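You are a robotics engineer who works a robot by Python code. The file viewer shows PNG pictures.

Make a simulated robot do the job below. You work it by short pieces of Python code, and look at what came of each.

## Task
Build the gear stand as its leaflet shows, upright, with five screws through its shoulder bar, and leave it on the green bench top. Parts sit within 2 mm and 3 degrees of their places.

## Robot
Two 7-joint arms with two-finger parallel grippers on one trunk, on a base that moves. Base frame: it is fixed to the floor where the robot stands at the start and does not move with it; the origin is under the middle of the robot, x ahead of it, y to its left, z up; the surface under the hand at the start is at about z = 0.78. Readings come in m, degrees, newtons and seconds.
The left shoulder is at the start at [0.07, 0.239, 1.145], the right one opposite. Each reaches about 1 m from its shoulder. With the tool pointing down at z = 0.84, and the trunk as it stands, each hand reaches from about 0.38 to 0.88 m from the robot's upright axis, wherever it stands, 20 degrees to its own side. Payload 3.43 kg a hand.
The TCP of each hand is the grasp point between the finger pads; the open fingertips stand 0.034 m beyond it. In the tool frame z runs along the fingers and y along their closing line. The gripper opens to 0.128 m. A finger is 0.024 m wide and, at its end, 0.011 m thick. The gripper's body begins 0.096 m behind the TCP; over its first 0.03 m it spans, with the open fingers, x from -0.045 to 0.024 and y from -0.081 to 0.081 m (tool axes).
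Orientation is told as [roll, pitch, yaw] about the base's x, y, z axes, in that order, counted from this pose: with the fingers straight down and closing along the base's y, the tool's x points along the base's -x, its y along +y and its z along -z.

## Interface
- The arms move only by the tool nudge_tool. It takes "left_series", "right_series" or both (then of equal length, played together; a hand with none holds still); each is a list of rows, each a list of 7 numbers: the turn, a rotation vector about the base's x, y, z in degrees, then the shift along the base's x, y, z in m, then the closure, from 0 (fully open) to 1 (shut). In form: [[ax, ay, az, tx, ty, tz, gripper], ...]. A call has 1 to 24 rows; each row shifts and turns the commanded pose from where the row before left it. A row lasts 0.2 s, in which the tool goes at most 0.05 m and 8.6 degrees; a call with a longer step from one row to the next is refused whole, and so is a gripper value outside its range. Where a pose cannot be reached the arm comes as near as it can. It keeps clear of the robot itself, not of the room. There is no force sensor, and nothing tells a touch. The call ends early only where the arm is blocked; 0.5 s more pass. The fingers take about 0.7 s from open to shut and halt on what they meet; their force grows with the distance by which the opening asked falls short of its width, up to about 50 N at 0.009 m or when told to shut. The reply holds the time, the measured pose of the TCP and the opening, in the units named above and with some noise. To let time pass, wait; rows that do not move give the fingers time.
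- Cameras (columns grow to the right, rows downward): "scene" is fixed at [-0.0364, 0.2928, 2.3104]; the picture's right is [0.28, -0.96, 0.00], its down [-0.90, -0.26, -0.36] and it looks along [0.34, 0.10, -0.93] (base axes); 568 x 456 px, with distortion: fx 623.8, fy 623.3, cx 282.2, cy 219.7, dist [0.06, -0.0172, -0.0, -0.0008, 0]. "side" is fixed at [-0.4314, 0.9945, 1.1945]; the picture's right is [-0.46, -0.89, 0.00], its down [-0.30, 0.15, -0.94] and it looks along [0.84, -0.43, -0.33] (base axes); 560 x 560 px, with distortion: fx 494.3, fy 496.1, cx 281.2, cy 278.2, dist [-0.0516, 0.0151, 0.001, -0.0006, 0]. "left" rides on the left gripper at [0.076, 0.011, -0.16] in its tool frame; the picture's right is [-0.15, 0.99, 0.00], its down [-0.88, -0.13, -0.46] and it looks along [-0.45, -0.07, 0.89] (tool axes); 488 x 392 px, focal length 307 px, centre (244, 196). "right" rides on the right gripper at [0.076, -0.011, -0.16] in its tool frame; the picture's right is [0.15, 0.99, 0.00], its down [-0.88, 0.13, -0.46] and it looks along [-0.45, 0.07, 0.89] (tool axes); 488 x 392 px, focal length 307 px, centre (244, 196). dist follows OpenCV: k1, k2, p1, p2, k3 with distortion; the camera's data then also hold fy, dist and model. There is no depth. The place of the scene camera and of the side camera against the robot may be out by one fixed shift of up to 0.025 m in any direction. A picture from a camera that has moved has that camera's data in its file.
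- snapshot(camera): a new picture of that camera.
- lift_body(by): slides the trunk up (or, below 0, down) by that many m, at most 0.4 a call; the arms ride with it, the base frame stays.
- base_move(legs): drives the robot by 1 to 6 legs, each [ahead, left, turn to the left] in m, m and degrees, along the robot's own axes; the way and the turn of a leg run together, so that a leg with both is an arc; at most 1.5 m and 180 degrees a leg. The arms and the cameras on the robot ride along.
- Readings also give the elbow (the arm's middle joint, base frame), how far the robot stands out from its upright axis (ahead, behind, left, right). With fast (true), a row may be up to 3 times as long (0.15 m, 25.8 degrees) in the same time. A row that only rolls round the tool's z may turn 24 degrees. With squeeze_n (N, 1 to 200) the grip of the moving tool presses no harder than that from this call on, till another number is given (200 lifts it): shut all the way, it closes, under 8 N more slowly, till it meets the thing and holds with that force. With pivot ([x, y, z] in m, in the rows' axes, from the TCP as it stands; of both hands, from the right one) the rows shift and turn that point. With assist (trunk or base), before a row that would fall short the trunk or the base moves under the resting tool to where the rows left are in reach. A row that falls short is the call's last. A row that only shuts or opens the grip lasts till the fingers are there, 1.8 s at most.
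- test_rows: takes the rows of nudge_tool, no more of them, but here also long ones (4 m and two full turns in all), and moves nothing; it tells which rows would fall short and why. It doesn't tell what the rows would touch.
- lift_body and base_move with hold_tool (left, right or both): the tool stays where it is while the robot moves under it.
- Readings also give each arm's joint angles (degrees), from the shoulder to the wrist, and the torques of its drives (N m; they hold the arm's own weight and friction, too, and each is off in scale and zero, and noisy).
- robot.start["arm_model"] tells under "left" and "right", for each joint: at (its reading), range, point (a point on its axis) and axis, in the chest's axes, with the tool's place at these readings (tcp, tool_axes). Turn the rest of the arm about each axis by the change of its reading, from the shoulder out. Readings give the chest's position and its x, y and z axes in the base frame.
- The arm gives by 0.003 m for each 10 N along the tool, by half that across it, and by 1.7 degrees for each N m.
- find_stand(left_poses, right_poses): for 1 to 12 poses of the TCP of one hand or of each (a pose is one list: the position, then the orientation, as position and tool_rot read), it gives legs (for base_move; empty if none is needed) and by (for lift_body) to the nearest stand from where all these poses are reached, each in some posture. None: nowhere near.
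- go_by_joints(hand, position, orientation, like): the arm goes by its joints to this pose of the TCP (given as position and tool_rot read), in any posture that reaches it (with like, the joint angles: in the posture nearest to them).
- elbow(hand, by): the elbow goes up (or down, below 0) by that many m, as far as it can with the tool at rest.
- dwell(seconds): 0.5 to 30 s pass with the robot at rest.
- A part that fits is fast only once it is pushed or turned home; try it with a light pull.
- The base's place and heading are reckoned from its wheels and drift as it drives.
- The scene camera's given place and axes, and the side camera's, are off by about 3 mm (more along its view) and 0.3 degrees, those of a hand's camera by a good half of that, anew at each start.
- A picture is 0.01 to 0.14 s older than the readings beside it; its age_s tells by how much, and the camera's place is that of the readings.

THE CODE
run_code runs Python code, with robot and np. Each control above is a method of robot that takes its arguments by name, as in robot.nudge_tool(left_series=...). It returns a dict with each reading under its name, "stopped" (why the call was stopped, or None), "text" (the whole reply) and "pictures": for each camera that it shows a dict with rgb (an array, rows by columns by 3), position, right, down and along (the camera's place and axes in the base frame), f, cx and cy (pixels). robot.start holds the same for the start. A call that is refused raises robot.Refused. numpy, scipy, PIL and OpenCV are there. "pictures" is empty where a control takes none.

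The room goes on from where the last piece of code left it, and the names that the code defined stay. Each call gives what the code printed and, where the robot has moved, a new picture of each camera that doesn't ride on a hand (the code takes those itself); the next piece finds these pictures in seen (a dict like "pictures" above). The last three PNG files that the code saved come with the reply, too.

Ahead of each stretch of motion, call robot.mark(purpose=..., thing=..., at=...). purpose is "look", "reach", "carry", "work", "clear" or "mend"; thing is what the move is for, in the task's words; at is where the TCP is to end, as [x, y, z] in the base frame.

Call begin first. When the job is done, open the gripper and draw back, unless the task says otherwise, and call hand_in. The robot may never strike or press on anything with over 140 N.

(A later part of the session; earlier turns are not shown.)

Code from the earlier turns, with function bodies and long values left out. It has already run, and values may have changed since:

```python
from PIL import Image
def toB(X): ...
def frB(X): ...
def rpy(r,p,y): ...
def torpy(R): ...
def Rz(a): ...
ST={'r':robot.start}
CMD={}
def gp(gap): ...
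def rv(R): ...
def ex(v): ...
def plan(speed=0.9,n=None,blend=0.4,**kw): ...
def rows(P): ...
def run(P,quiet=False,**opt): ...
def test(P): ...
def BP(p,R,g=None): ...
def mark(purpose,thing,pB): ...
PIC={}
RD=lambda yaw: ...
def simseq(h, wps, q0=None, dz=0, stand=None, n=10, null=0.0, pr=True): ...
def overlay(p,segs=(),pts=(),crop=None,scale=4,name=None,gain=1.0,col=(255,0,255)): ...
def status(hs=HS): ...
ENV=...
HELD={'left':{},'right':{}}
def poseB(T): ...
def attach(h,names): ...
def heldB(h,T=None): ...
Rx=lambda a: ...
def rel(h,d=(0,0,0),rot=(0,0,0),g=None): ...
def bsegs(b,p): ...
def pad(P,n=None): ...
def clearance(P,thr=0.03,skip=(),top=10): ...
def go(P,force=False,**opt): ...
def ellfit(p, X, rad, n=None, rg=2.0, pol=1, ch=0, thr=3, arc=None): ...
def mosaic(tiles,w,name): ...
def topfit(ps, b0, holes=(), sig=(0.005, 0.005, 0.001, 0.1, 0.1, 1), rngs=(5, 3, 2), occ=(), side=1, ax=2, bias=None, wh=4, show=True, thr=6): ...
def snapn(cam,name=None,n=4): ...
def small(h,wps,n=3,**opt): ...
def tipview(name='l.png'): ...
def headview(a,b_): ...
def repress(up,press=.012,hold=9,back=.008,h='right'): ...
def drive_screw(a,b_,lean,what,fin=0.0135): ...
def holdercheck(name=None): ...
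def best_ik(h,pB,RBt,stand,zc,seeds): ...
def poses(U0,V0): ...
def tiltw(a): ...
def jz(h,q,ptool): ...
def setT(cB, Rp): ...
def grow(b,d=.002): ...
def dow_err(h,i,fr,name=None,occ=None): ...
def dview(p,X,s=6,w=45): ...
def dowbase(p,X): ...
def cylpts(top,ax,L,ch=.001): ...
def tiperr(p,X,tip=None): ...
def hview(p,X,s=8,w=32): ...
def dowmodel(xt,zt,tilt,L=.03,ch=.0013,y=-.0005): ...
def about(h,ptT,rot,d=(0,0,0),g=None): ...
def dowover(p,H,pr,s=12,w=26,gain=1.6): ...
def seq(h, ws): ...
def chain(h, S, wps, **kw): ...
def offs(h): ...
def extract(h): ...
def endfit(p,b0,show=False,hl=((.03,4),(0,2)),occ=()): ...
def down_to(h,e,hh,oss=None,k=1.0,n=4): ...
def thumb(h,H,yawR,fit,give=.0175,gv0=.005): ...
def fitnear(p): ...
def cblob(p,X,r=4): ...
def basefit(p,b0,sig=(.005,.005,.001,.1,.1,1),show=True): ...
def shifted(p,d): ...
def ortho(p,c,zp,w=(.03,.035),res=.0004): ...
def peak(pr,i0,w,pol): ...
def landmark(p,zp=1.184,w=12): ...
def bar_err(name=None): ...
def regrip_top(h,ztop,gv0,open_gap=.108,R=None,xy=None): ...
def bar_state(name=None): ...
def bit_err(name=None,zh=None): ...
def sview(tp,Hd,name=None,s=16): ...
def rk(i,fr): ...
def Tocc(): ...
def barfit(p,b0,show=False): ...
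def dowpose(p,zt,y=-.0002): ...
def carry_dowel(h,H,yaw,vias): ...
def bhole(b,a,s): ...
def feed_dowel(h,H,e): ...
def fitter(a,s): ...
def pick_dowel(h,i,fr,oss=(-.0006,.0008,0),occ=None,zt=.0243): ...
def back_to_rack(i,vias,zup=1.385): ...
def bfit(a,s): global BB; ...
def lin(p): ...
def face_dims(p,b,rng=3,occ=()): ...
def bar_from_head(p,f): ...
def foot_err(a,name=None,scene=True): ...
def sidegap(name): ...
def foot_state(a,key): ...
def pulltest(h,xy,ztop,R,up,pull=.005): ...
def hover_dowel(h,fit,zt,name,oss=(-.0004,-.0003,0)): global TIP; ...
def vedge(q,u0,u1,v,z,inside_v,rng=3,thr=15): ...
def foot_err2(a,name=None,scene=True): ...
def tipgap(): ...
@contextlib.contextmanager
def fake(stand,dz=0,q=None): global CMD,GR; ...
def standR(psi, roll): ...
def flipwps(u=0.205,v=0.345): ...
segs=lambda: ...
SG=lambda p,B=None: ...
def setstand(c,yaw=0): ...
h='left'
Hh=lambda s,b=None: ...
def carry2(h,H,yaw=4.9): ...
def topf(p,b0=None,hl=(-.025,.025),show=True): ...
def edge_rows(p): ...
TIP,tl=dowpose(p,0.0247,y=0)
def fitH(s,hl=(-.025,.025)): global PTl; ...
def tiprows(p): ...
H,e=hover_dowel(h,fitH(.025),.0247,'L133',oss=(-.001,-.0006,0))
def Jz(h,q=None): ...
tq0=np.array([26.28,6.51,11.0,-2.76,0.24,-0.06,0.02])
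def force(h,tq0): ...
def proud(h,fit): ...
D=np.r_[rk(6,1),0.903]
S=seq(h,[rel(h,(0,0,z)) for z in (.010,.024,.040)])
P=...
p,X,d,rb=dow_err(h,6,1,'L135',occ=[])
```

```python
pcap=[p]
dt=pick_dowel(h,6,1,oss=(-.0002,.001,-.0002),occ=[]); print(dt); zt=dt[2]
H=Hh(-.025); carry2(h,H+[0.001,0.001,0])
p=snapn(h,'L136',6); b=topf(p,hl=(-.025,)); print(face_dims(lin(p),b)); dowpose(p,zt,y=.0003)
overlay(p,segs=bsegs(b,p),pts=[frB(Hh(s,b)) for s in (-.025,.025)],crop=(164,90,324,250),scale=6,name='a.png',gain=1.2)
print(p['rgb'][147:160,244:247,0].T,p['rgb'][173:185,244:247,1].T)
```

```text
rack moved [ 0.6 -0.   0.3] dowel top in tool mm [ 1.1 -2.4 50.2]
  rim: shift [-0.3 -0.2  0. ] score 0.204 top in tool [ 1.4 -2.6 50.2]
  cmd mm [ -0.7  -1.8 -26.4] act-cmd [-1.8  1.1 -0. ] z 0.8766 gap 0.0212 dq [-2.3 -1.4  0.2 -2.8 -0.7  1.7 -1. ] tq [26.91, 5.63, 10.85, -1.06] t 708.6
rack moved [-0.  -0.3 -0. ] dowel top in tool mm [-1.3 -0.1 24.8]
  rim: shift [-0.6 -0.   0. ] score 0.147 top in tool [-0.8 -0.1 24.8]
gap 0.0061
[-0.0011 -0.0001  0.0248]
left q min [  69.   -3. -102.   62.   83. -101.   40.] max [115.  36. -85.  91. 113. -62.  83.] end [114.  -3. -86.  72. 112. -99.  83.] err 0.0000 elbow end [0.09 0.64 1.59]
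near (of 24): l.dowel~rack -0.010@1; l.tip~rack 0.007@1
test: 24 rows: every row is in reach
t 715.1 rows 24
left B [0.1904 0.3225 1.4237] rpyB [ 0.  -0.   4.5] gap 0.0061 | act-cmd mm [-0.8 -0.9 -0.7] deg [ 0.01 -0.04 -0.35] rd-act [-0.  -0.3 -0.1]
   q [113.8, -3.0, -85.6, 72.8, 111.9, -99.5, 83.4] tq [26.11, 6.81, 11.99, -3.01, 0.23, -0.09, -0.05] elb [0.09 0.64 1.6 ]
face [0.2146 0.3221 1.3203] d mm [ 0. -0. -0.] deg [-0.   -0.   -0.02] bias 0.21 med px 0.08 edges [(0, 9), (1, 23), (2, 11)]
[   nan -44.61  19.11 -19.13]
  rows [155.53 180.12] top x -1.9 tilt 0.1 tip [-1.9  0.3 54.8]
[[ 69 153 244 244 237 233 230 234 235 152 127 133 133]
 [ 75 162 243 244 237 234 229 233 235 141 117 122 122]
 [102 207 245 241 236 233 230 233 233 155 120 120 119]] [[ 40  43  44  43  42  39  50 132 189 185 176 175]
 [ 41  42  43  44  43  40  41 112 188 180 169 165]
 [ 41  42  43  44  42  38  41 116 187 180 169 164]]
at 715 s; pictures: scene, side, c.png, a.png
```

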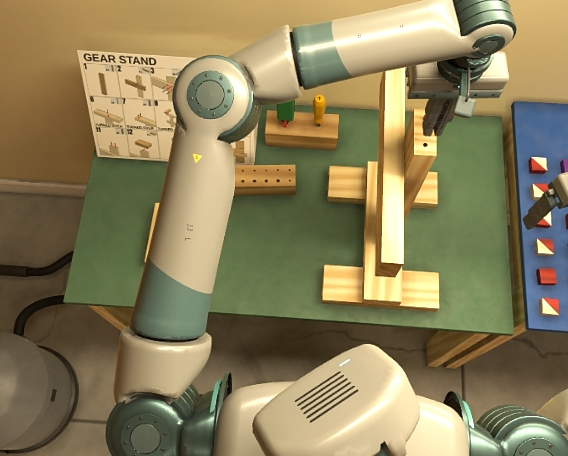

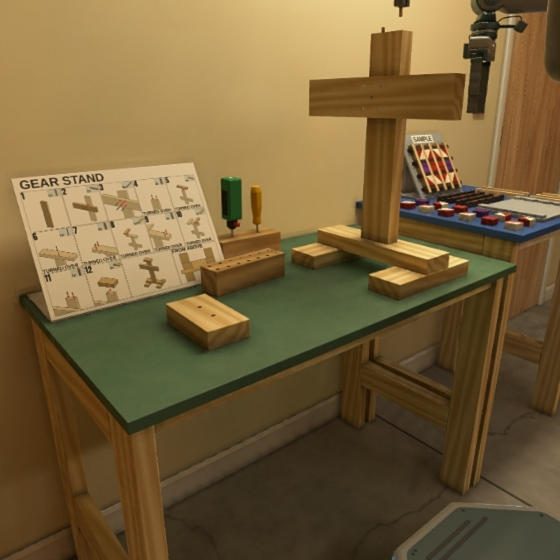

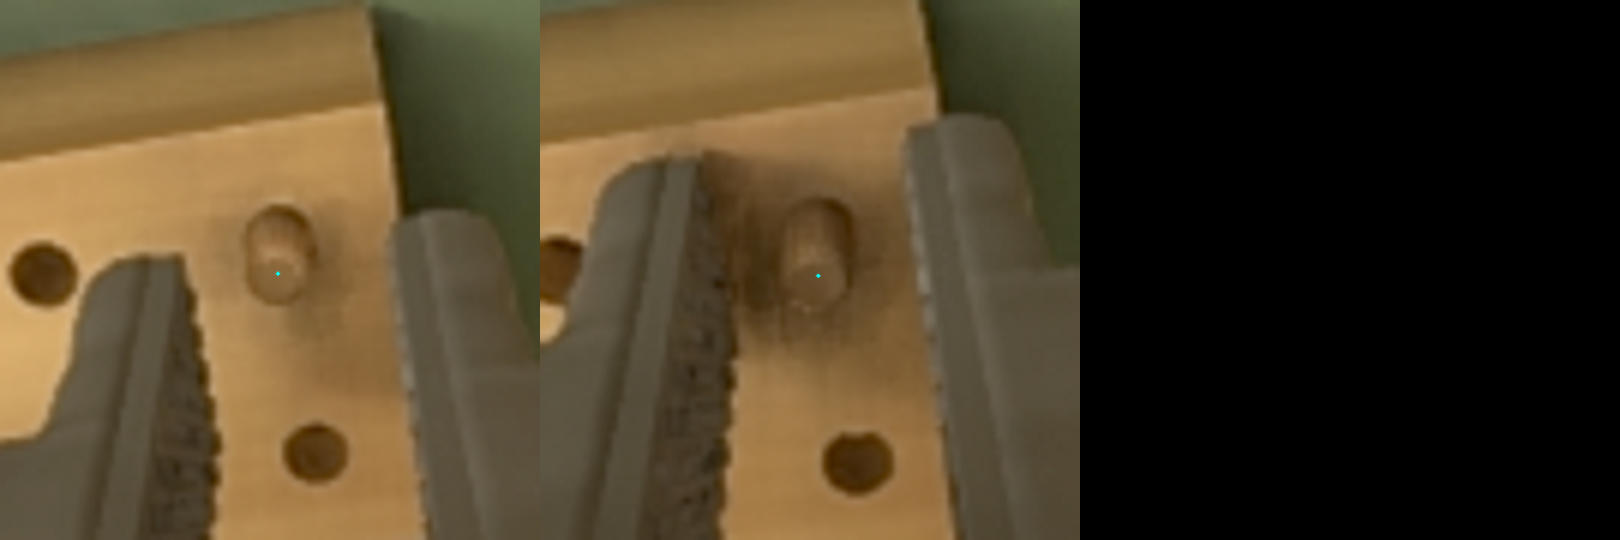

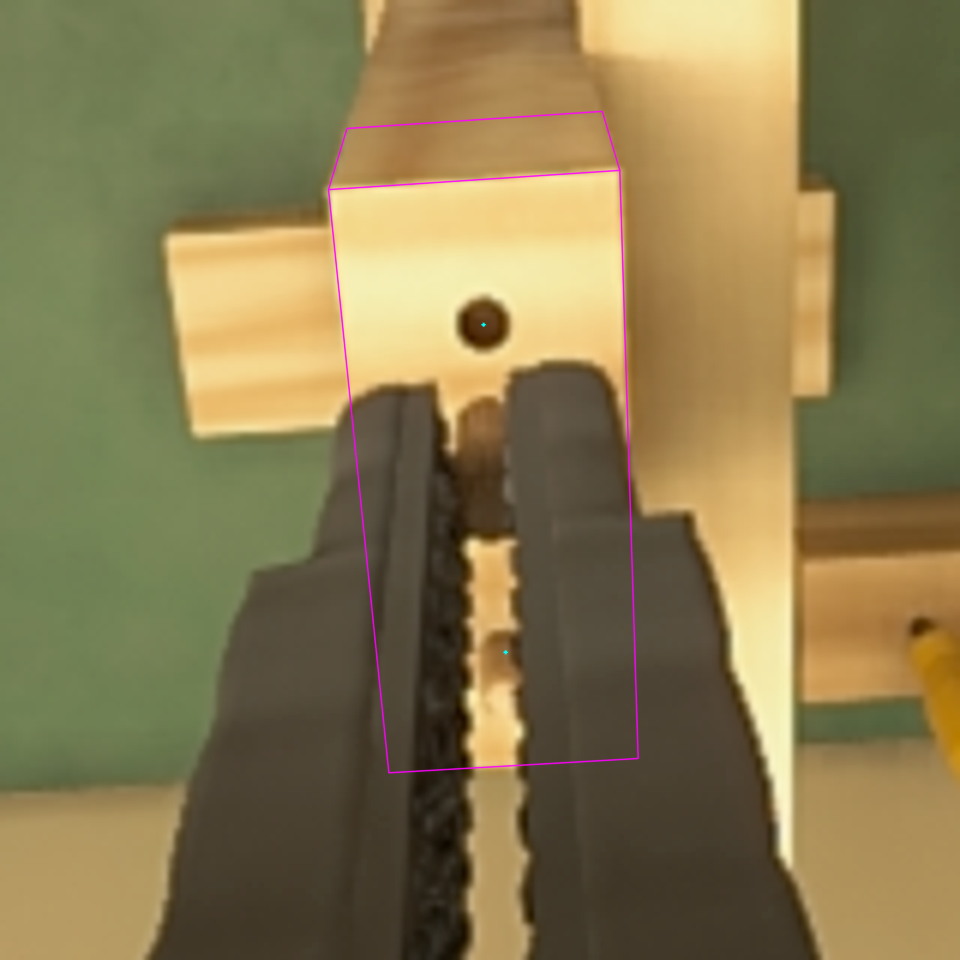

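```python
PT=b
H,e=hover_dowel(h,fitH(-.025,()),zt,'L137',oss=(-.001,-.0011,0)); print(H,TIP)
```

```text
rows [155.53 180.11] top x -1.9 tilt 0.1 tip [-1.9  0.3 54.8]
  hole - tip mm [ -2.2  -0.7 -29.7] tilt [0.04 0.01]
  cmd mm [ -2.1  -0.5 -25.5] act-cmd [-2.6  0.1  0.1] z 1.3990 gap 0.0061 dq [-1.4  0.6 -1.6  3.3 -0.6  2.7  1.8] tq [25.3, 6.78, 11.88, -3.33] t 716.5
  hole - tip mm [ 2.3  0.5 -4.9] tilt [-0.04  0.09]
  rows 147.. [206 205 205 202 198 200 201 199 119  89  94  98 102] 175.. [ 60  62  62  60  69 147 217]
  cmd mm [ 1.5  0.3 -1.2] act-cmd [-2.1 -0.1 -0.5] z 1.3972 gap 0.0061 dq [-0.1  0.1  0.  -0.2 -0.2  0.  -0.2] tq [25.42, 6.62, 11.55, -3.32] t 717.1
  hole - tip mm [ 0.9 -0.2 -3.3] tilt [-0.1   0.08]
  rows 147.. [213 209 206 198 193 197 199  97  41  88  92  96 100] 175.. [ 64  65  65  65  71 144 213]
[0.1907 0.3233 1.3391] [-0.0014  0.0003  0.0548]
at 717 s; pictures: scene, side, a.png
```

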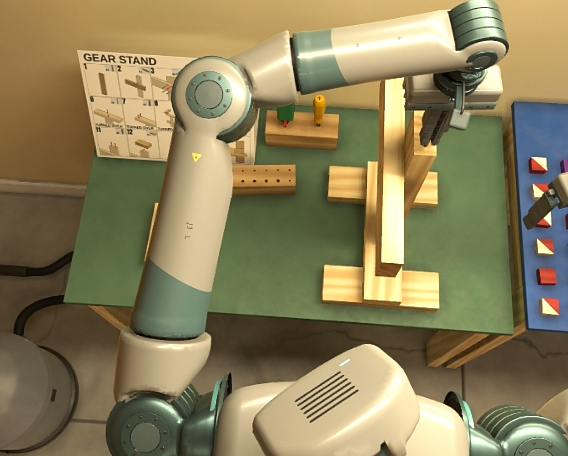

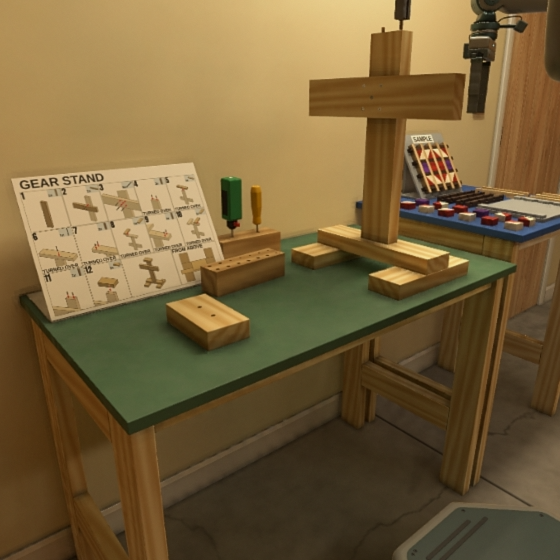

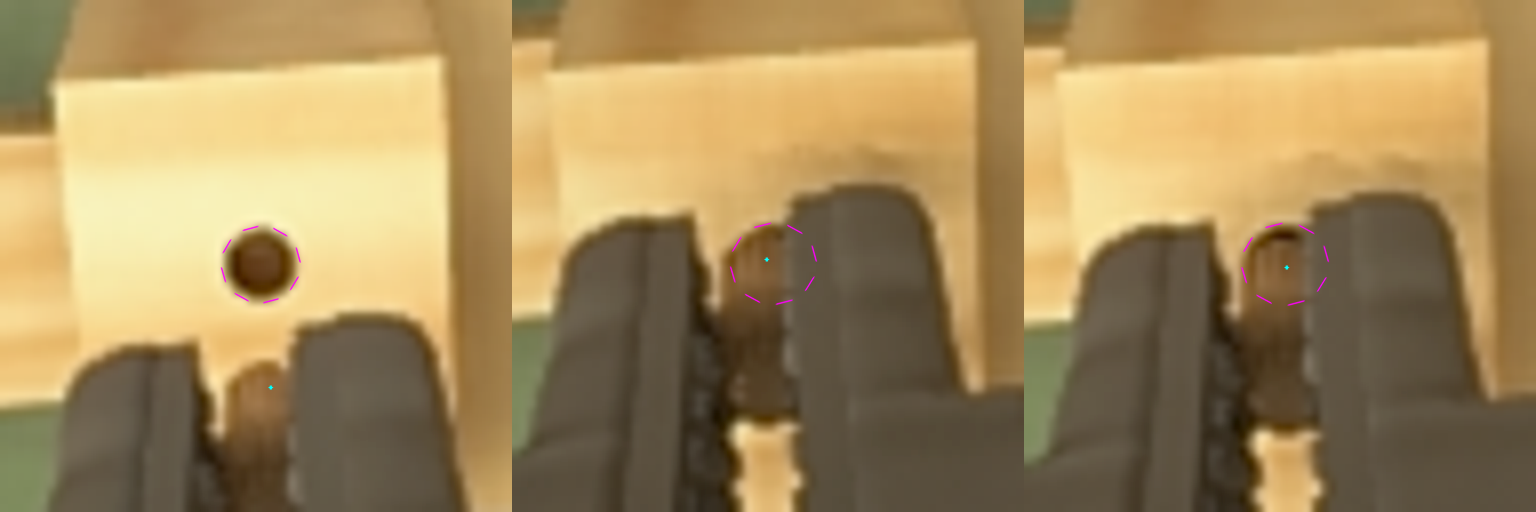

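```python
tq0=np.array(ST['r'][h+'_joint torques'])
gv=feed_dowel(h,H,e*[1.7,1.5,1]); print(gv,force(h,tq0))
p=snapn(h,'L138',3); Hn=fitH(-.025,())(p); tiperr(p,Hn); tiprows(p); Image.fromarray(hview(p,Hn,10)).save('a.png')
```

```text
cmd mm [ 0.6 -0.1 -7.3] act-cmd [-2.3 -0.5 -0.3] z 1.3902 gap 0.0061 dq [-0.6  0.  -0.3  0.3 -0.4  0.3  0.1] tq [25.48, 5.89, 11.56, -3.06] t 718.1
  cmd mm [ 0.   0.  -9.5] act-cmd [-1.  -0.1  3.9] z 1.3849 gap 0.0061 dq [-0.6  0.3 -0.1  0.6 -0.6  0.6  0.2] tq [21.63, 4.9, 8.14, -1.93] t 719.3
  depth mm 9.1
0.004390741302790824 [ 1.1 -0.4  8.8]
  hole - tip mm [-0.4 -1.2  9.3] tilt [0.   0.01]
  rows 147.. [195 194 190 182 170 151 130 118 114 108  99  76  70] 175.. [ 63  62  60  58  55 108 194]
at 719 s; pictures: scene, side, a.png
```

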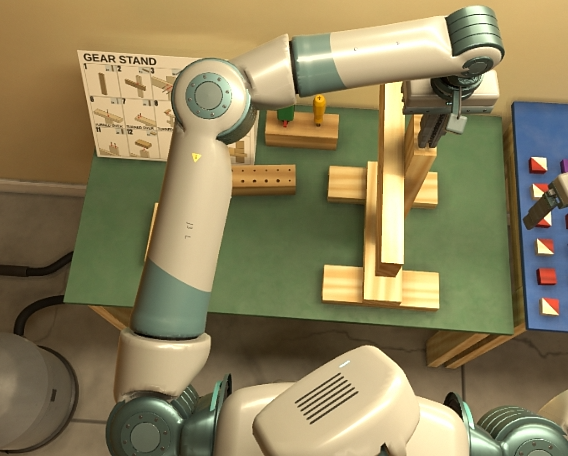

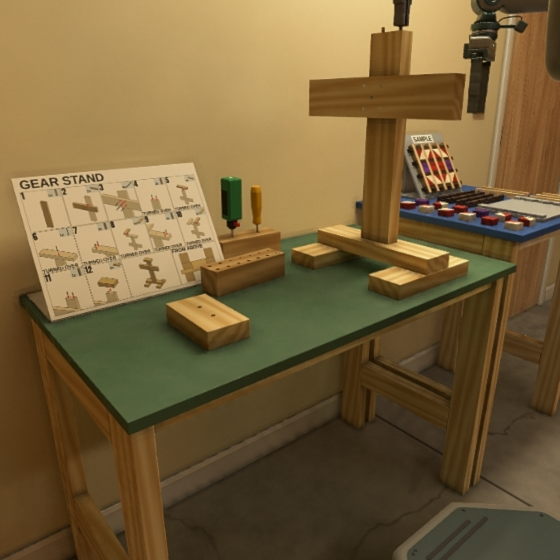

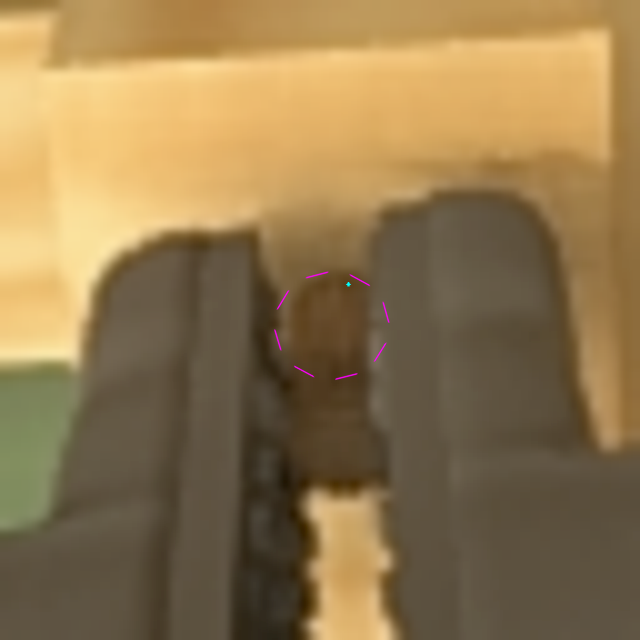

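```python
H=Hn
pr,p=thumb(h,H,RD(4.9),fitH(-.025,()),give=.028,gv0=.0035); status([h]); print(force(h,tq0))
ps=snapn('side',None,3)
mosaic([hview(p,H,8,40),overlay(ps,crop=(350,0,430,80),scale=8)],2,'a.png')
```

```text
proud mm 14.0 give 27.8 hole in tool [-0.1 -0.  48.1] tq [-4.88, -8.09, -11.7, 1.85] t 723.1
left B [0.1899 0.3227 1.3872] rpyB [-0.6 -0.9  4.7] gap 0.0 | act-cmd mm [-1.8  0.5 27.8] deg [-0.52 -0.9  -0.18] rd-act [ 0.1 -0.4  0.2]
   q [111.1, -2.3, -88.0, 76.1, 109.6, -95.3, 84.9] tq [-4.88, -8.09, -11.7, 1.85, 0.98, 0.27, -0.03] elb [0.1  0.65 1.58]
[-2.3  9.3 66.5]
at 723 s; pictures: scene, side, a.png
```

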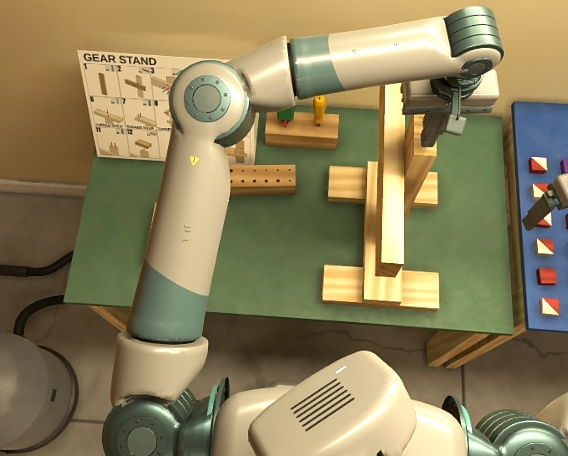

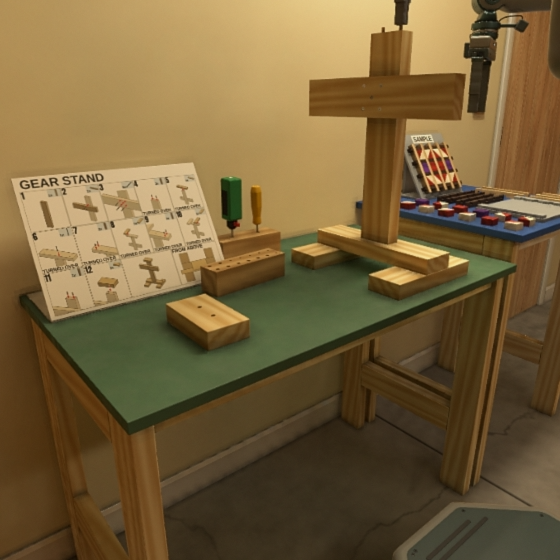

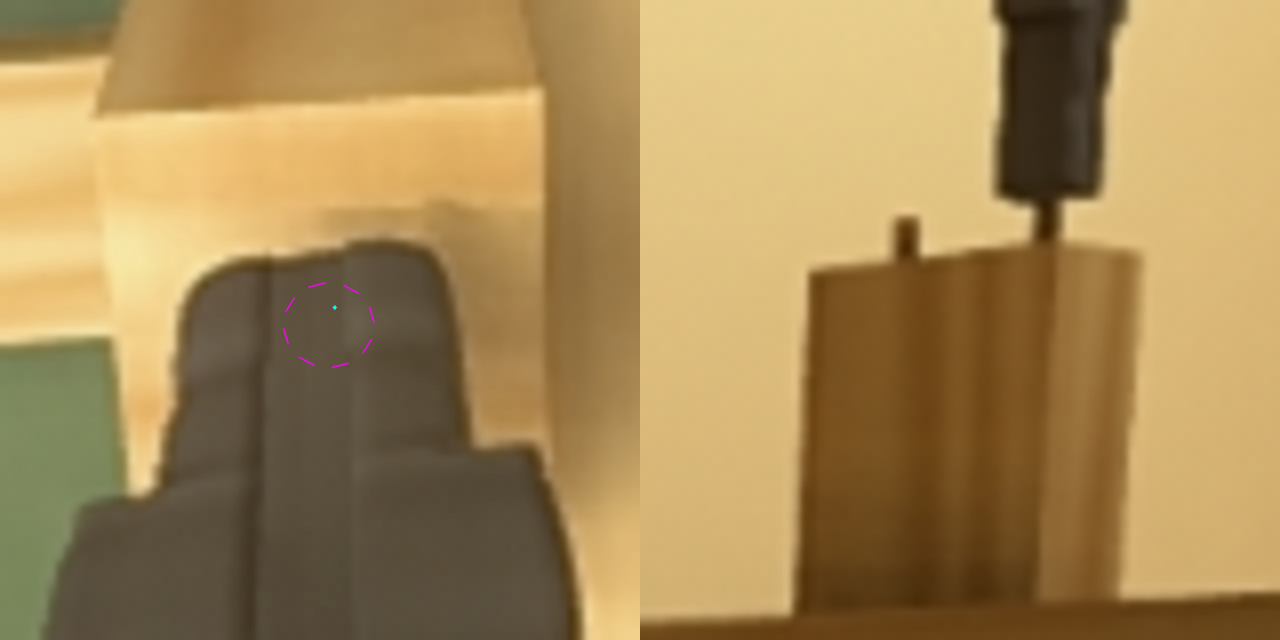

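```python
ENV['dowN']=(H+[0,0,.007],np.eye(3),np.array([.004,.004,.007]))
cb=ENV['cap']; cb=(cb[0]+[0.001,-.004,0],cb[1],np.array([.0795,.044,.019]))
cb=topfit([pcap[0],PIC['L130']],cb,sig=(.004,.004,.0003,.05,.05,.7),rngs=(6,3,2)); print(torpy(cb[1]@rpy(0,0,0)))
cyaw=np.degrees(np.arctan2(cb[1][1,0],cb[1][0,0])); print(cyaw)
pc=PIC['S130']; cs=topfit([lin(pc)],cb,sig=(.004,.004,.0001,.02,.02,1),rngs=(4,2,2),thr=4)
ENV['cap']=(cb[0],cb[1],np.array([.08,.0445,.019]))
G=cb[0]+cb[1]@[-.04,0,0]; G[2]=.822
LH=Rx(-90)@RD(0); RH=Rx(90)@RD(0); print(LH.round(1),RH.round(1))
for HO in ((0.10,0.55,1.40),(0.08,0.56,1.34),(0.12,0.52,1.45)):
    HO=np.array(HO); print('HO',HO)
    q,o=simseq('left',[(G+[0,0,.3],RD(cyaw)),(G,RD(cyaw)),(G+[0,0,.1],RD(cyaw)),(HO+[-.04,.0235,0],LH)],null=.3)
    q,o=simseq('right',[(HO+[0,-.12,0],RH),(HO+[0,-.024,0],RH),((0.215,0.42,1.43),RD(0)),((0.215,0.323,1.385),RD(0))],null=.3)
```

```text
face [0.1789 0.8592 0.7981] d mm [ 0.1  0.6 -0.3] deg [ 0.01  0.01 -0.27] bias 0.45 med px 0.06 edges [(0, 14), (2, 17), (3, 50), (2, 16), (3, 46)]
[ 0.0098  0.0063 -1.3022]
-1.3022009239042904
face [0.1804 0.8622 0.7981] d mm [1.6 3.  0. ] deg [-0.   -0.   -0.22] bias -0.06 med px 0.08 edges [(0, 26), (1, 14), (2, 22), (3, 16)]
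[[-1.  0.  0.]
 [ 0.  0. -1.]
 [ 0. -1. -0.]] [[-1.  0.  0.]
 [ 0.  0.  1.]
 [ 0.  1. -0.]]
HO [0.1  0.55 1.4 ]
l [0.14 0.86 1.12] q [ 80.  68. -89. 115.  84. -85.  46.] marg 25(j4) min|q6| 85 err 0.000 elb [-0.11  1.08  1.39]
l [0.14 0.86 0.82] q [ 39.  53. -73.  89.  60. -66.  37.] marg 30(j4) min|q6| 66 err 0.000 elb [-0.11  1.02  1.21]
l [0.14 0.86 0.92] q [ 49.  60. -76. 102.  66. -72.  42.] marg 42(j4) min|q6| 67 err 0.000 elb [-0.11  1.05  1.27]
l [0.06 0.57 1.4 ] q [ 29.  35.  -4. 132. 115. -65.  65.] marg 12(j4) min|q6| 63 err 0.000 elb [-0.1   0.94  1.13]
r [0.1  0.43 1.4 ] q [ 40.  30. -22. 127. 104. -56.  67.] marg 17(j4) min|q6| 56 err 0.000 elb [-0.04  0.01  1.15]
r [0.1  0.53 1.4 ] q [ 48.  25. -38. 126.  91. -46.  75.] marg 16(j4) min|q6| 46 err 0.000 elb [0.01 0.05 1.18]
r [0.22 0.42 1.43] q [119.  17. -96.  86. 117. -95.  68.] marg 19(j4) min|q6| 51 err 0.000 elb [0.06 0.12 1.62]
r [0.22 0.32 1.38] q [116.  30. -98.  96. 113. -93.  65.] marg 20(j6) min|q6| 93 err 0.000 elb [0.04 0.03 1.59]
HO [0.08 0.56 1.34]
l [0.14 0.86 1.12] q [ 80.  68. -89. 115.  84. -85.  46.] marg 25(j4) min|q6| 85 err 0.000 elb [-0.11  1.08  1.39]
l [0.14 0.86 0.82] q [ 39.  53. -73.  89.  60. -66.  37.] marg 30(j4) min|q6| 66 err 0.000 elb [-0.11  1.02  1.21]
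l [0.14 0.86 0.92] q [ 49.  60. -76. 102.  66. -72.  42.] marg 42(j4) min|q6| 67 err 0.000 elb [-0.11  1.05  1.27]
l [0.04 0.58 1.34] q [ 18.  35.  -1. 133. 117. -66.  55.] marg 11(j4) min|q6| 61 err 0.000 elb [-0.16  0.95  1.1 ]
r [0.08 0.44 1.34] q [ 31.  31. -24. 130. 103. -54.  60.] marg 14(j4) min|q6| 54 err 0.000 elb [-0.08  0.01  1.12]
r [0.08 0.54 1.34] q [ 40.  26. -41. 128.  88. -43.  70.] marg 14(j4) min|q6| 43 err 0.000 elb [-0.03  0.05  1.14]
r [0.22 0.42 1.43] q [119.  17. -96.  86. 117. -95.  68.] marg 17(j4) min|q6| 49 err 0.000 elb [0.06 0.12 1.62]
r [0.22 0.32 1.38] q [116.  30. -98.  96. 113. -93.  65.] marg 20(j6) min|q6| 93 err 0.000 elb [0.04 0.03 1.59]
HO [0.12 0.52 1.45]
l [0.14 0.86 1.12] q [ 80.  68. -89. 115.  84. -85.  46.] marg 25(j4) min|q6| 85 err 0.000 elb [-0.11  1.08  1.39]
l [0.14 0.86 0.82] q [ 39.  53. -73.  89.  60. -66.  37.] marg 30(j4) min|q6| 66 err 0.000 elb [-0.11  1.02  1.21]
l [0.14 0.86 0.92] q [ 49.  60. -76. 102.  66. -72.  42.] marg 42(j4) min|q6| 67 err 0.000 elb [-0.11  1.05  1.27]
l [0.08 0.54 1.45] q [ 41.  34. -10. 130. 111. -62.  72.] marg 14(j4) min|q6| 62 err 0.000 elb [-0.04  0.93  1.17]
r [0.12 0.4  1.45] q [ 45.  30. -16. 123. 109. -62.  69.] marg 21(j4) min|q6| 62 err 0.000 elb [-0.02  0.01  1.18]
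r [0.12 0.5  1.45] q [ 52.  25. -31. 123.  97. -52.  76.] marg 20(j4) min|q6| 52 err 0.000 elb [0.02 0.05 1.2 ]
r [0.22 0.42 1.43] q [119.  17. -96.  86. 117. -95.  68.] marg 20(j6) min|q6| 57 err 0.000 elb [0.06 0.12 1.62]
r [0.22 0.32 1.38] q [116.  30. -98.  96. 113. -93.  65.] marg 20(j6) min|q6| 93 err 0.000 elb [0.04 0.03 1.59]
at 723 s; pictures: none, as the robot has not moved
```

```python
mark('reach','cap',G)
S=seq(h,[rel(h,(0,0,z)) for z in (.010,.023,.038)])
P=chain(h,S,[BP(H+[0,0.006,.085],RD(4.9)),BP((0.185,0.47,1.42),RD(4),gp(.03)),BP((0.155,0.76,1.2),RD(1),gp(.12)),BP((G[0],G[1]-.003,0.96),RD(cyaw)),BP((G[0],G[1],0.885),RD(cyaw))],speed=.85)
go(P)
p=snapn(h,'L139',4)
cb=topfit([p],(ENV['cap'][0],ENV['cap'][1],np.array([.0795,.044,.019])),sig=(.004,.004,.0003,.05,.05,.7),rngs=(5,3,2)); print(face_dims(lin(p),cb))
for s in (-.025,.025):
    X=cb[0]+cb[1]@[s,0,.019]; e=ellfit(p,frB(X),.0042); print(s,((toB(e[2])-X)*1000).round(2),e[1])
overlay(p,segs=bsegs(cb,p),pts=[frB(cb[0]+cb[1]@[s,0,.019]) for s in (-.025,.025)],scale=2,name='a.png')
```

```text
left q min [  67.   -3. -107.   72.   70.  -99.   46.] max [113.  62. -86. 117. 112. -56.  85.] end [  67.   58. -107.   97.   70.  -56.   46.] err 0.0000 elbow end [-0.07  1.04  1.32]
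near (of 25): l.tip~post -0.004@1; l.tip~dowN 0.007@2; l.fin~dowN 0.023@1
test: 25 rows: every row is in reach
t 730.0 rows 25
left B [0.1361 0.8591 0.8865] rpyB [-0.3 -0.1 -1.2] gap 0.1199 | act-cmd mm [-2.8 -0.9  1.5] deg [-0.27 -0.09  0.08] rd-act [-0.5 -0.6  0.2]
   q [66.9, 58.9, -106.7, 99.8, 69.0, -56.7, 48.2] tq [17.77, 8.63, 11.01, 0.22, 0.09, -0.15, -0.05] elb [-0.07  1.05  1.32]
face [0.178  0.8587 0.7982] d mm [-0.9 -0.4  0.1] deg [-0.  -0.  -0.1] bias 0.35 med px 0.03 edges [(0, 65), (1, 50), (2, 63)]
[   nan -79.64  44.06 -44.2 ]
-0.025 [ 0.12 -0.12  0.  ] 0.004493002166093495
0.025 [ 0.31 -0.26  0.  ] 0.004269117510474263
at 730 s; pictures: scene, side, a.png
```

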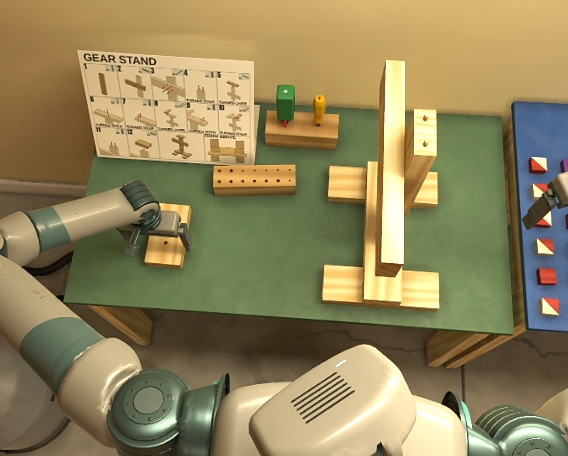

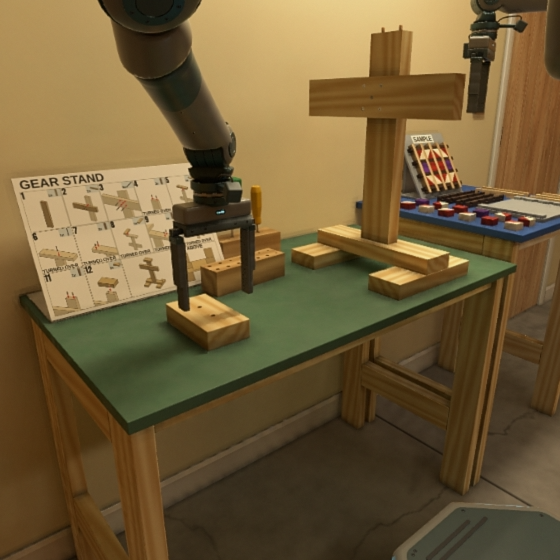

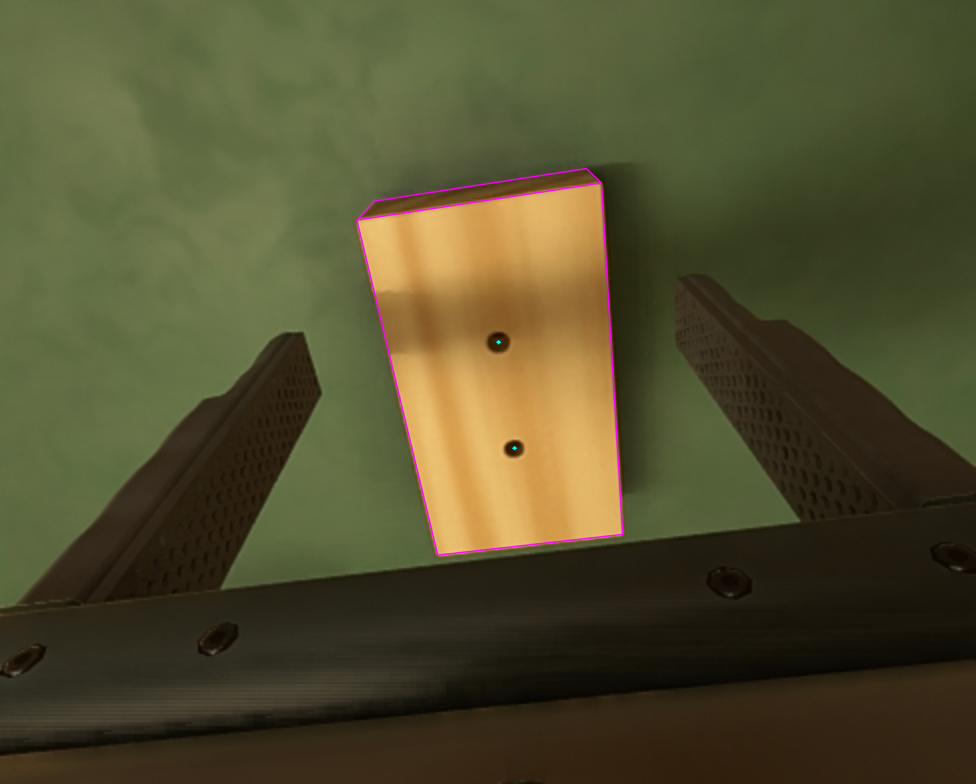

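```python
cyaw=np.degrees(np.arctan2(cb[1][1,0],cb[1][0,0])); ENV['cap']=(cb[0]+[.0002,0,.0002],cb[1],np.array([.08,.0445,.019]))
G=cb[0]+cb[1]@[-.04,0,0]; G[2]=.822
o=offs(h)*.6
w=BP(G-o,RD(cyaw)); P=plan(n=5,left=[w]); P['left'].append((w[0],w[1],1.0)); run(P)
p=snapn(h,'L140',4)
cb2=topfit([p],(ENV['cap'][0],ENV['cap'][1],np.array([.0795,.044,.019])),sig=(.004,.004,.0003,.05,.05,.7),rngs=(5,3,2))
ENV['cap']=(np.r_[cb2[0][:2],.7985],Rz(np.degrees(np.arctan2(cb2[1][1,0],cb2[1][0,0]))),np.array([.08,.0445,.019])); attach(h,['cap']); print(HELD[h])
overlay(p,segs=bsegs(cb2,p),scale=2,name='a.png')
```

```text
t 732.3 rows 6
left B [0.1401 0.8591 0.8209] rpyB [-0.2  0.  -1.7] gap 0.0885 | act-cmd mm [ 0.4 -1.2 -0.2] deg [-0.19  0.04 -0.25] rd-act [-0.3 -0.1 -0.1]
   q [61.9, 53.9, -108.5, 90.8, 68.3, -50.3, 46.3] tq [18.6, 10.85, 10.02, -0.4, 0.31, 0.0, -0.15] elb [-0.05  1.03  1.28]
face [0.1789 0.8582 0.7985] d mm [ 0.7 -0.6  0.1] deg [-0.   -0.    0.16] bias 0.29 med px 0.02 edges [(0, 21), (1, 67), (2, 22)]
{'cap': (array([-0.0389,  0.0003,  0.0223]), array([[-1.    ,  0.0071,  0.0006],
       [ 0.0071,  1.    , -0.0033],
       [-0.0007, -0.0033, -1.    ]]), array([0.08  , 0.0445, 0.019 ]))}
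at 732 s; pictures: scene, side, a.png
```

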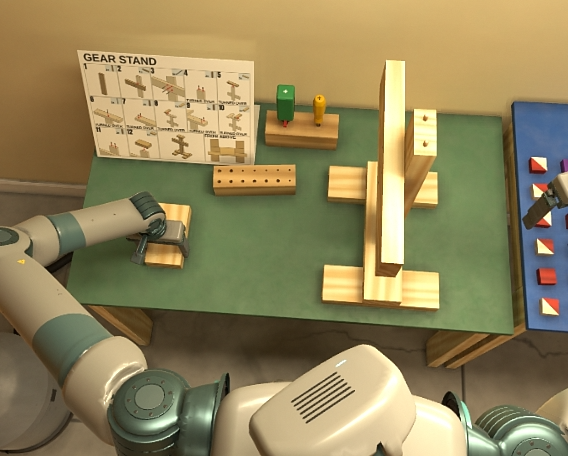

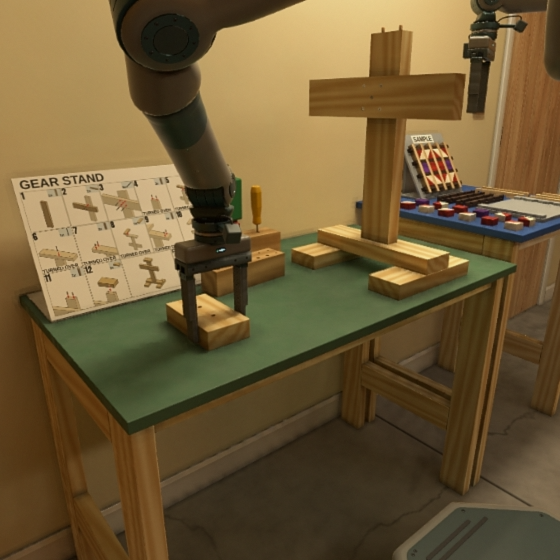

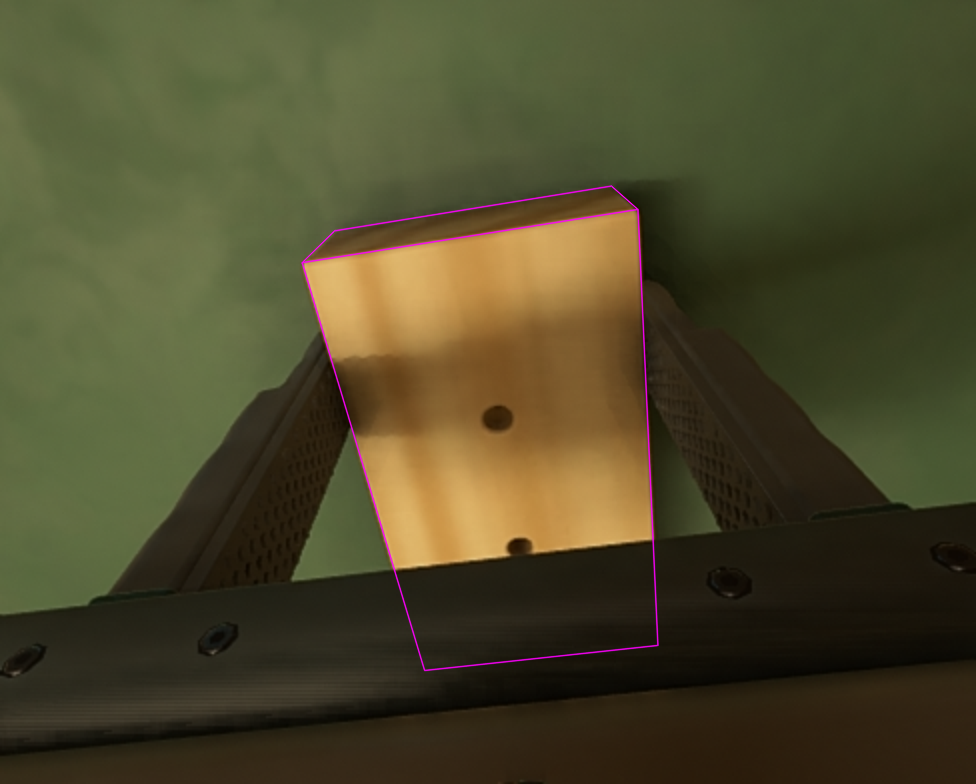

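```python
HO=np.array([0.095,0.565,1.43]); cc=HELD['left']['cap'][0]
TL=HO-LH@cc; TR=HO+[0,-.0235,0]; c=toB(CMD['left'][0])
mid=lambda A,B,t:ex(rv(B@A.T)*t)@A
WL=[BP(c+[0,0,.06],RD(cyaw)),BP((0.12,0.78,1.15),mid(RD(0),LH,.4)),BP(TL+[0.005,.06,-.03],mid(RD(0),LH,.92)),BP(TL,LH)]
WR=[BP((0.115,0.14,1.32),mid(RD(20),RH,.45),gp(.122)),BP((0.085,0.31,1.425),mid(RD(20),RH,.9)),BP(TR+[0,-.075,0],RH)]
P=pad(plan(speed=.8,left=WL,right=WR)); clearance(P,thr=.09); test(P)
```

```text
left q min [  62.   54. -108.   90.   69.  -59.   15.] max [ 82.  80. -57. 133. 162. -32.  46.] end [ 64.  71. -57. 133. 161. -32.  21.] err 0.0000 elbow end [-0.14  1.09  1.37]
right q min [  87.   50. -104.  110.   93.  -87.   19.] max [104.  74. -83. 130. 162. -12.  23.] end [ 87.  50. -84. 130. 161. -12.  20.] err 0.0000 elbow end [-0.   -0.09  1.41]
near (of 19): l.cap~bench 0.018@1; l.tip~bench 0.025@1; r.body~post 0.033@19; r.body~dowN 0.047@18; l.cap~r.tip 0.048@19; r.tip~l.cap 0.048@19; l.tip~r.tip 0.055@19; r.tip~l.tip 0.055@19; l.fin~bench 0.065@1; r.tip~post 0.065@13
test: 19 rows: every row is in reach
at 732 s; pictures: scene, side
```

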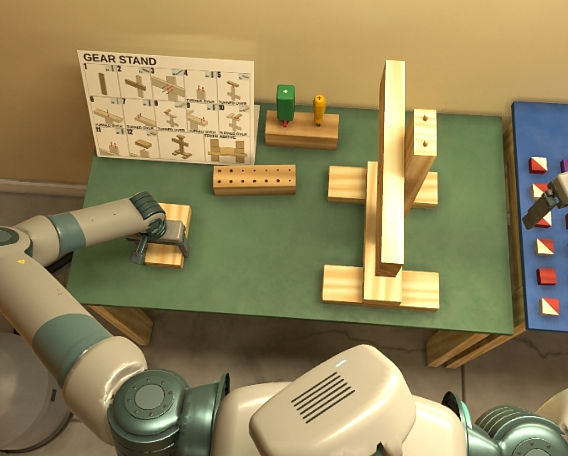

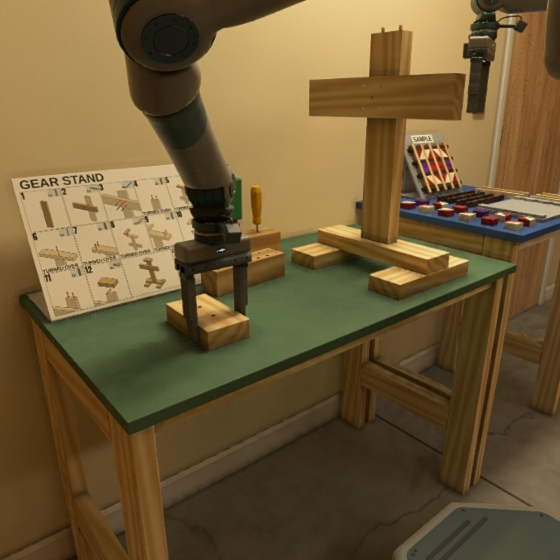

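```python
HO=np.array([0.09,0.565,1.455]); TL=HO-LH@cc; TR=HO+[0,-.0235,0]
WL=[BP(c+[0,0,.06],RD(cyaw)),BP((0.12,0.78,1.16),mid(RD(0),LH,.4)),BP(TL+[0.005,.06,-.03],mid(RD(0),LH,.92)),BP(TL,LH)]
WR=[BP((0.11,0.14,1.34),mid(RD(20),RH,.45),gp(.122)),BP((0.08,0.31,1.45),mid(RD(20),RH,.9)),BP(TR+[0,-.075,0],RH)]
P=pad(plan(speed=.8,left=WL,right=WR)); clearance(P,thr=.09); test(P)
# whole sequence in coarse rows
idx=[0,4,7,10,13,16,len(P['left'])-1]
SL=[P['left'][i] for i in idx]; SR=[P['right'][i] for i in idx]
def add(l,r): SL.append((l[0],l[1],SL[-1][2])); SR.append((r[0],r[1],SR[-1][2]))
add(BP(TL,LH),BP(TR,RH)); add(BP(TL+[0,.12,0],LH),BP(TR,RH)); add(BP(TL+[0.03,.22,-.1],mid(LH,RD(0),.3)),BP((0.15,0.50,1.46),mid(RH,RD(0),.5))); add(BP((0.14,0.85,1.2),mid(LH,RD(0),.7)),BP((0.215,0.43,1.43),RD(0))); add(BP((0.14,0.85,1.2),mid(LH,RD(0),.7)),BP((0.215,0.323,1.40),RD(0)))
print(robot.test_rows(left_series=rows(SL),right_series=rows(SR))['text'])
```

```text
left q min [  62.   54. -108.   90.   69.  -60.   19.] max [ 84.  81. -55. 134. 162. -32.  47.] end [ 66.  71. -56. 134. 160. -32.  27.] err 0.0001 elbow end [-0.14  1.09  1.37]
right q min [  90.   51. -104.  111.   93.  -87.   22.] max [106.  74. -82. 130. 162. -12.  26.] end [ 90.  51. -84. 130. 160. -12.  24.] err 0.0001 elbow end [-0.   -0.09  1.42]
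near (of 20): l.cap~bench 0.017@1; l.tip~bench 0.025@1; l.cap~r.tip 0.048@20; r.tip~l.cap 0.048@20; r.body~post 0.052@20; l.tip~r.tip 0.055@20; r.tip~l.tip 0.055@20; r.body~dowN 0.057@20; l.fin~bench 0.065@1; l.cap~rack 0.073@2
test: 20 rows: every row is in reach
every row is in reach
at 732 s; pictures: scene, side
```

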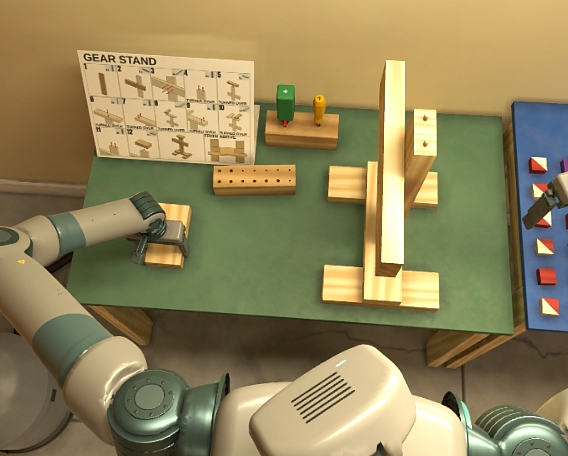

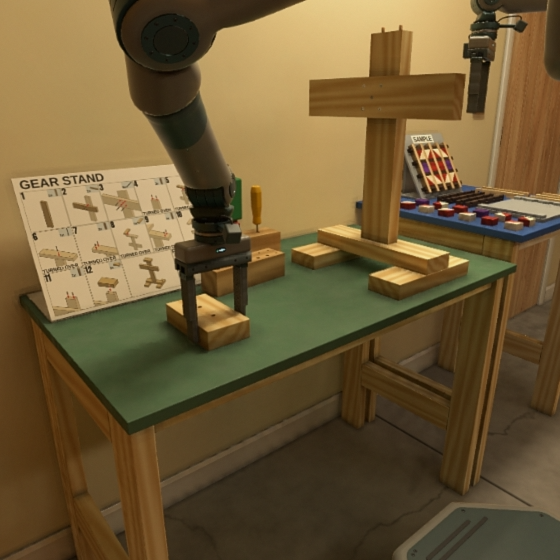

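```python
mark('carry','cap',TL); run(P)
pr_=snapn('right','R141',4); pl_=snapn('left','L141',3)
cbB=heldB('left')['cap']; print(cbB)
mosaic([overlay(pr_,segs=bsegs(cbB,pr_),scale=2,gain=1.3),overlay(pl_,segs=bsegs(cbB,pl_),scale=2,gain=1.3)],2,'a.png')
```

```text
t 737.0 rows 20
left B [0.0506 0.5853 1.4552] rpyB [-90.2   0.3  -0.1] gap 0.0885 | act-cmd mm [-0.5 -2.  -0.1] deg [-0.17  0.26 -0.1 ] rd-act [ 0.3 -0.5  0.5]
   q [69.2, 71.1, -58.8, 134.6, 160.8, -30.2, 25.7] tq [14.85, 7.66, 12.63, -1.86, 0.84, 0.39, -0.12] elb [-0.14  1.1   1.38]
right B [0.0897 0.465  1.4555] rpyB [89.8  0.1  0. ] gap 0.1219 | act-cmd mm [-0.3 -1.5  0.5] deg [-0.18  0.05  0.04] rd-act [-0.2  0.8  0. ]
   q [82.2, 50.6, -73.7, 130.9, 136.9, -15.2, 46.9] tq [19.83, 0.27, 9.55, -0.22, 0.35, 0.73, -0.16] elb [-0.01 -0.09  1.39]
(array([0.0895, 0.5629, 1.4548]), array([[ 0.9999, -0.0116,  0.0012],
       [-0.0012,  0.0003,  1.    ],
       [-0.0116, -0.9999,  0.0003]]), array([0.08  , 0.0445, 0.019 ]))
at 737 s; pictures: scene, side, a.png
```

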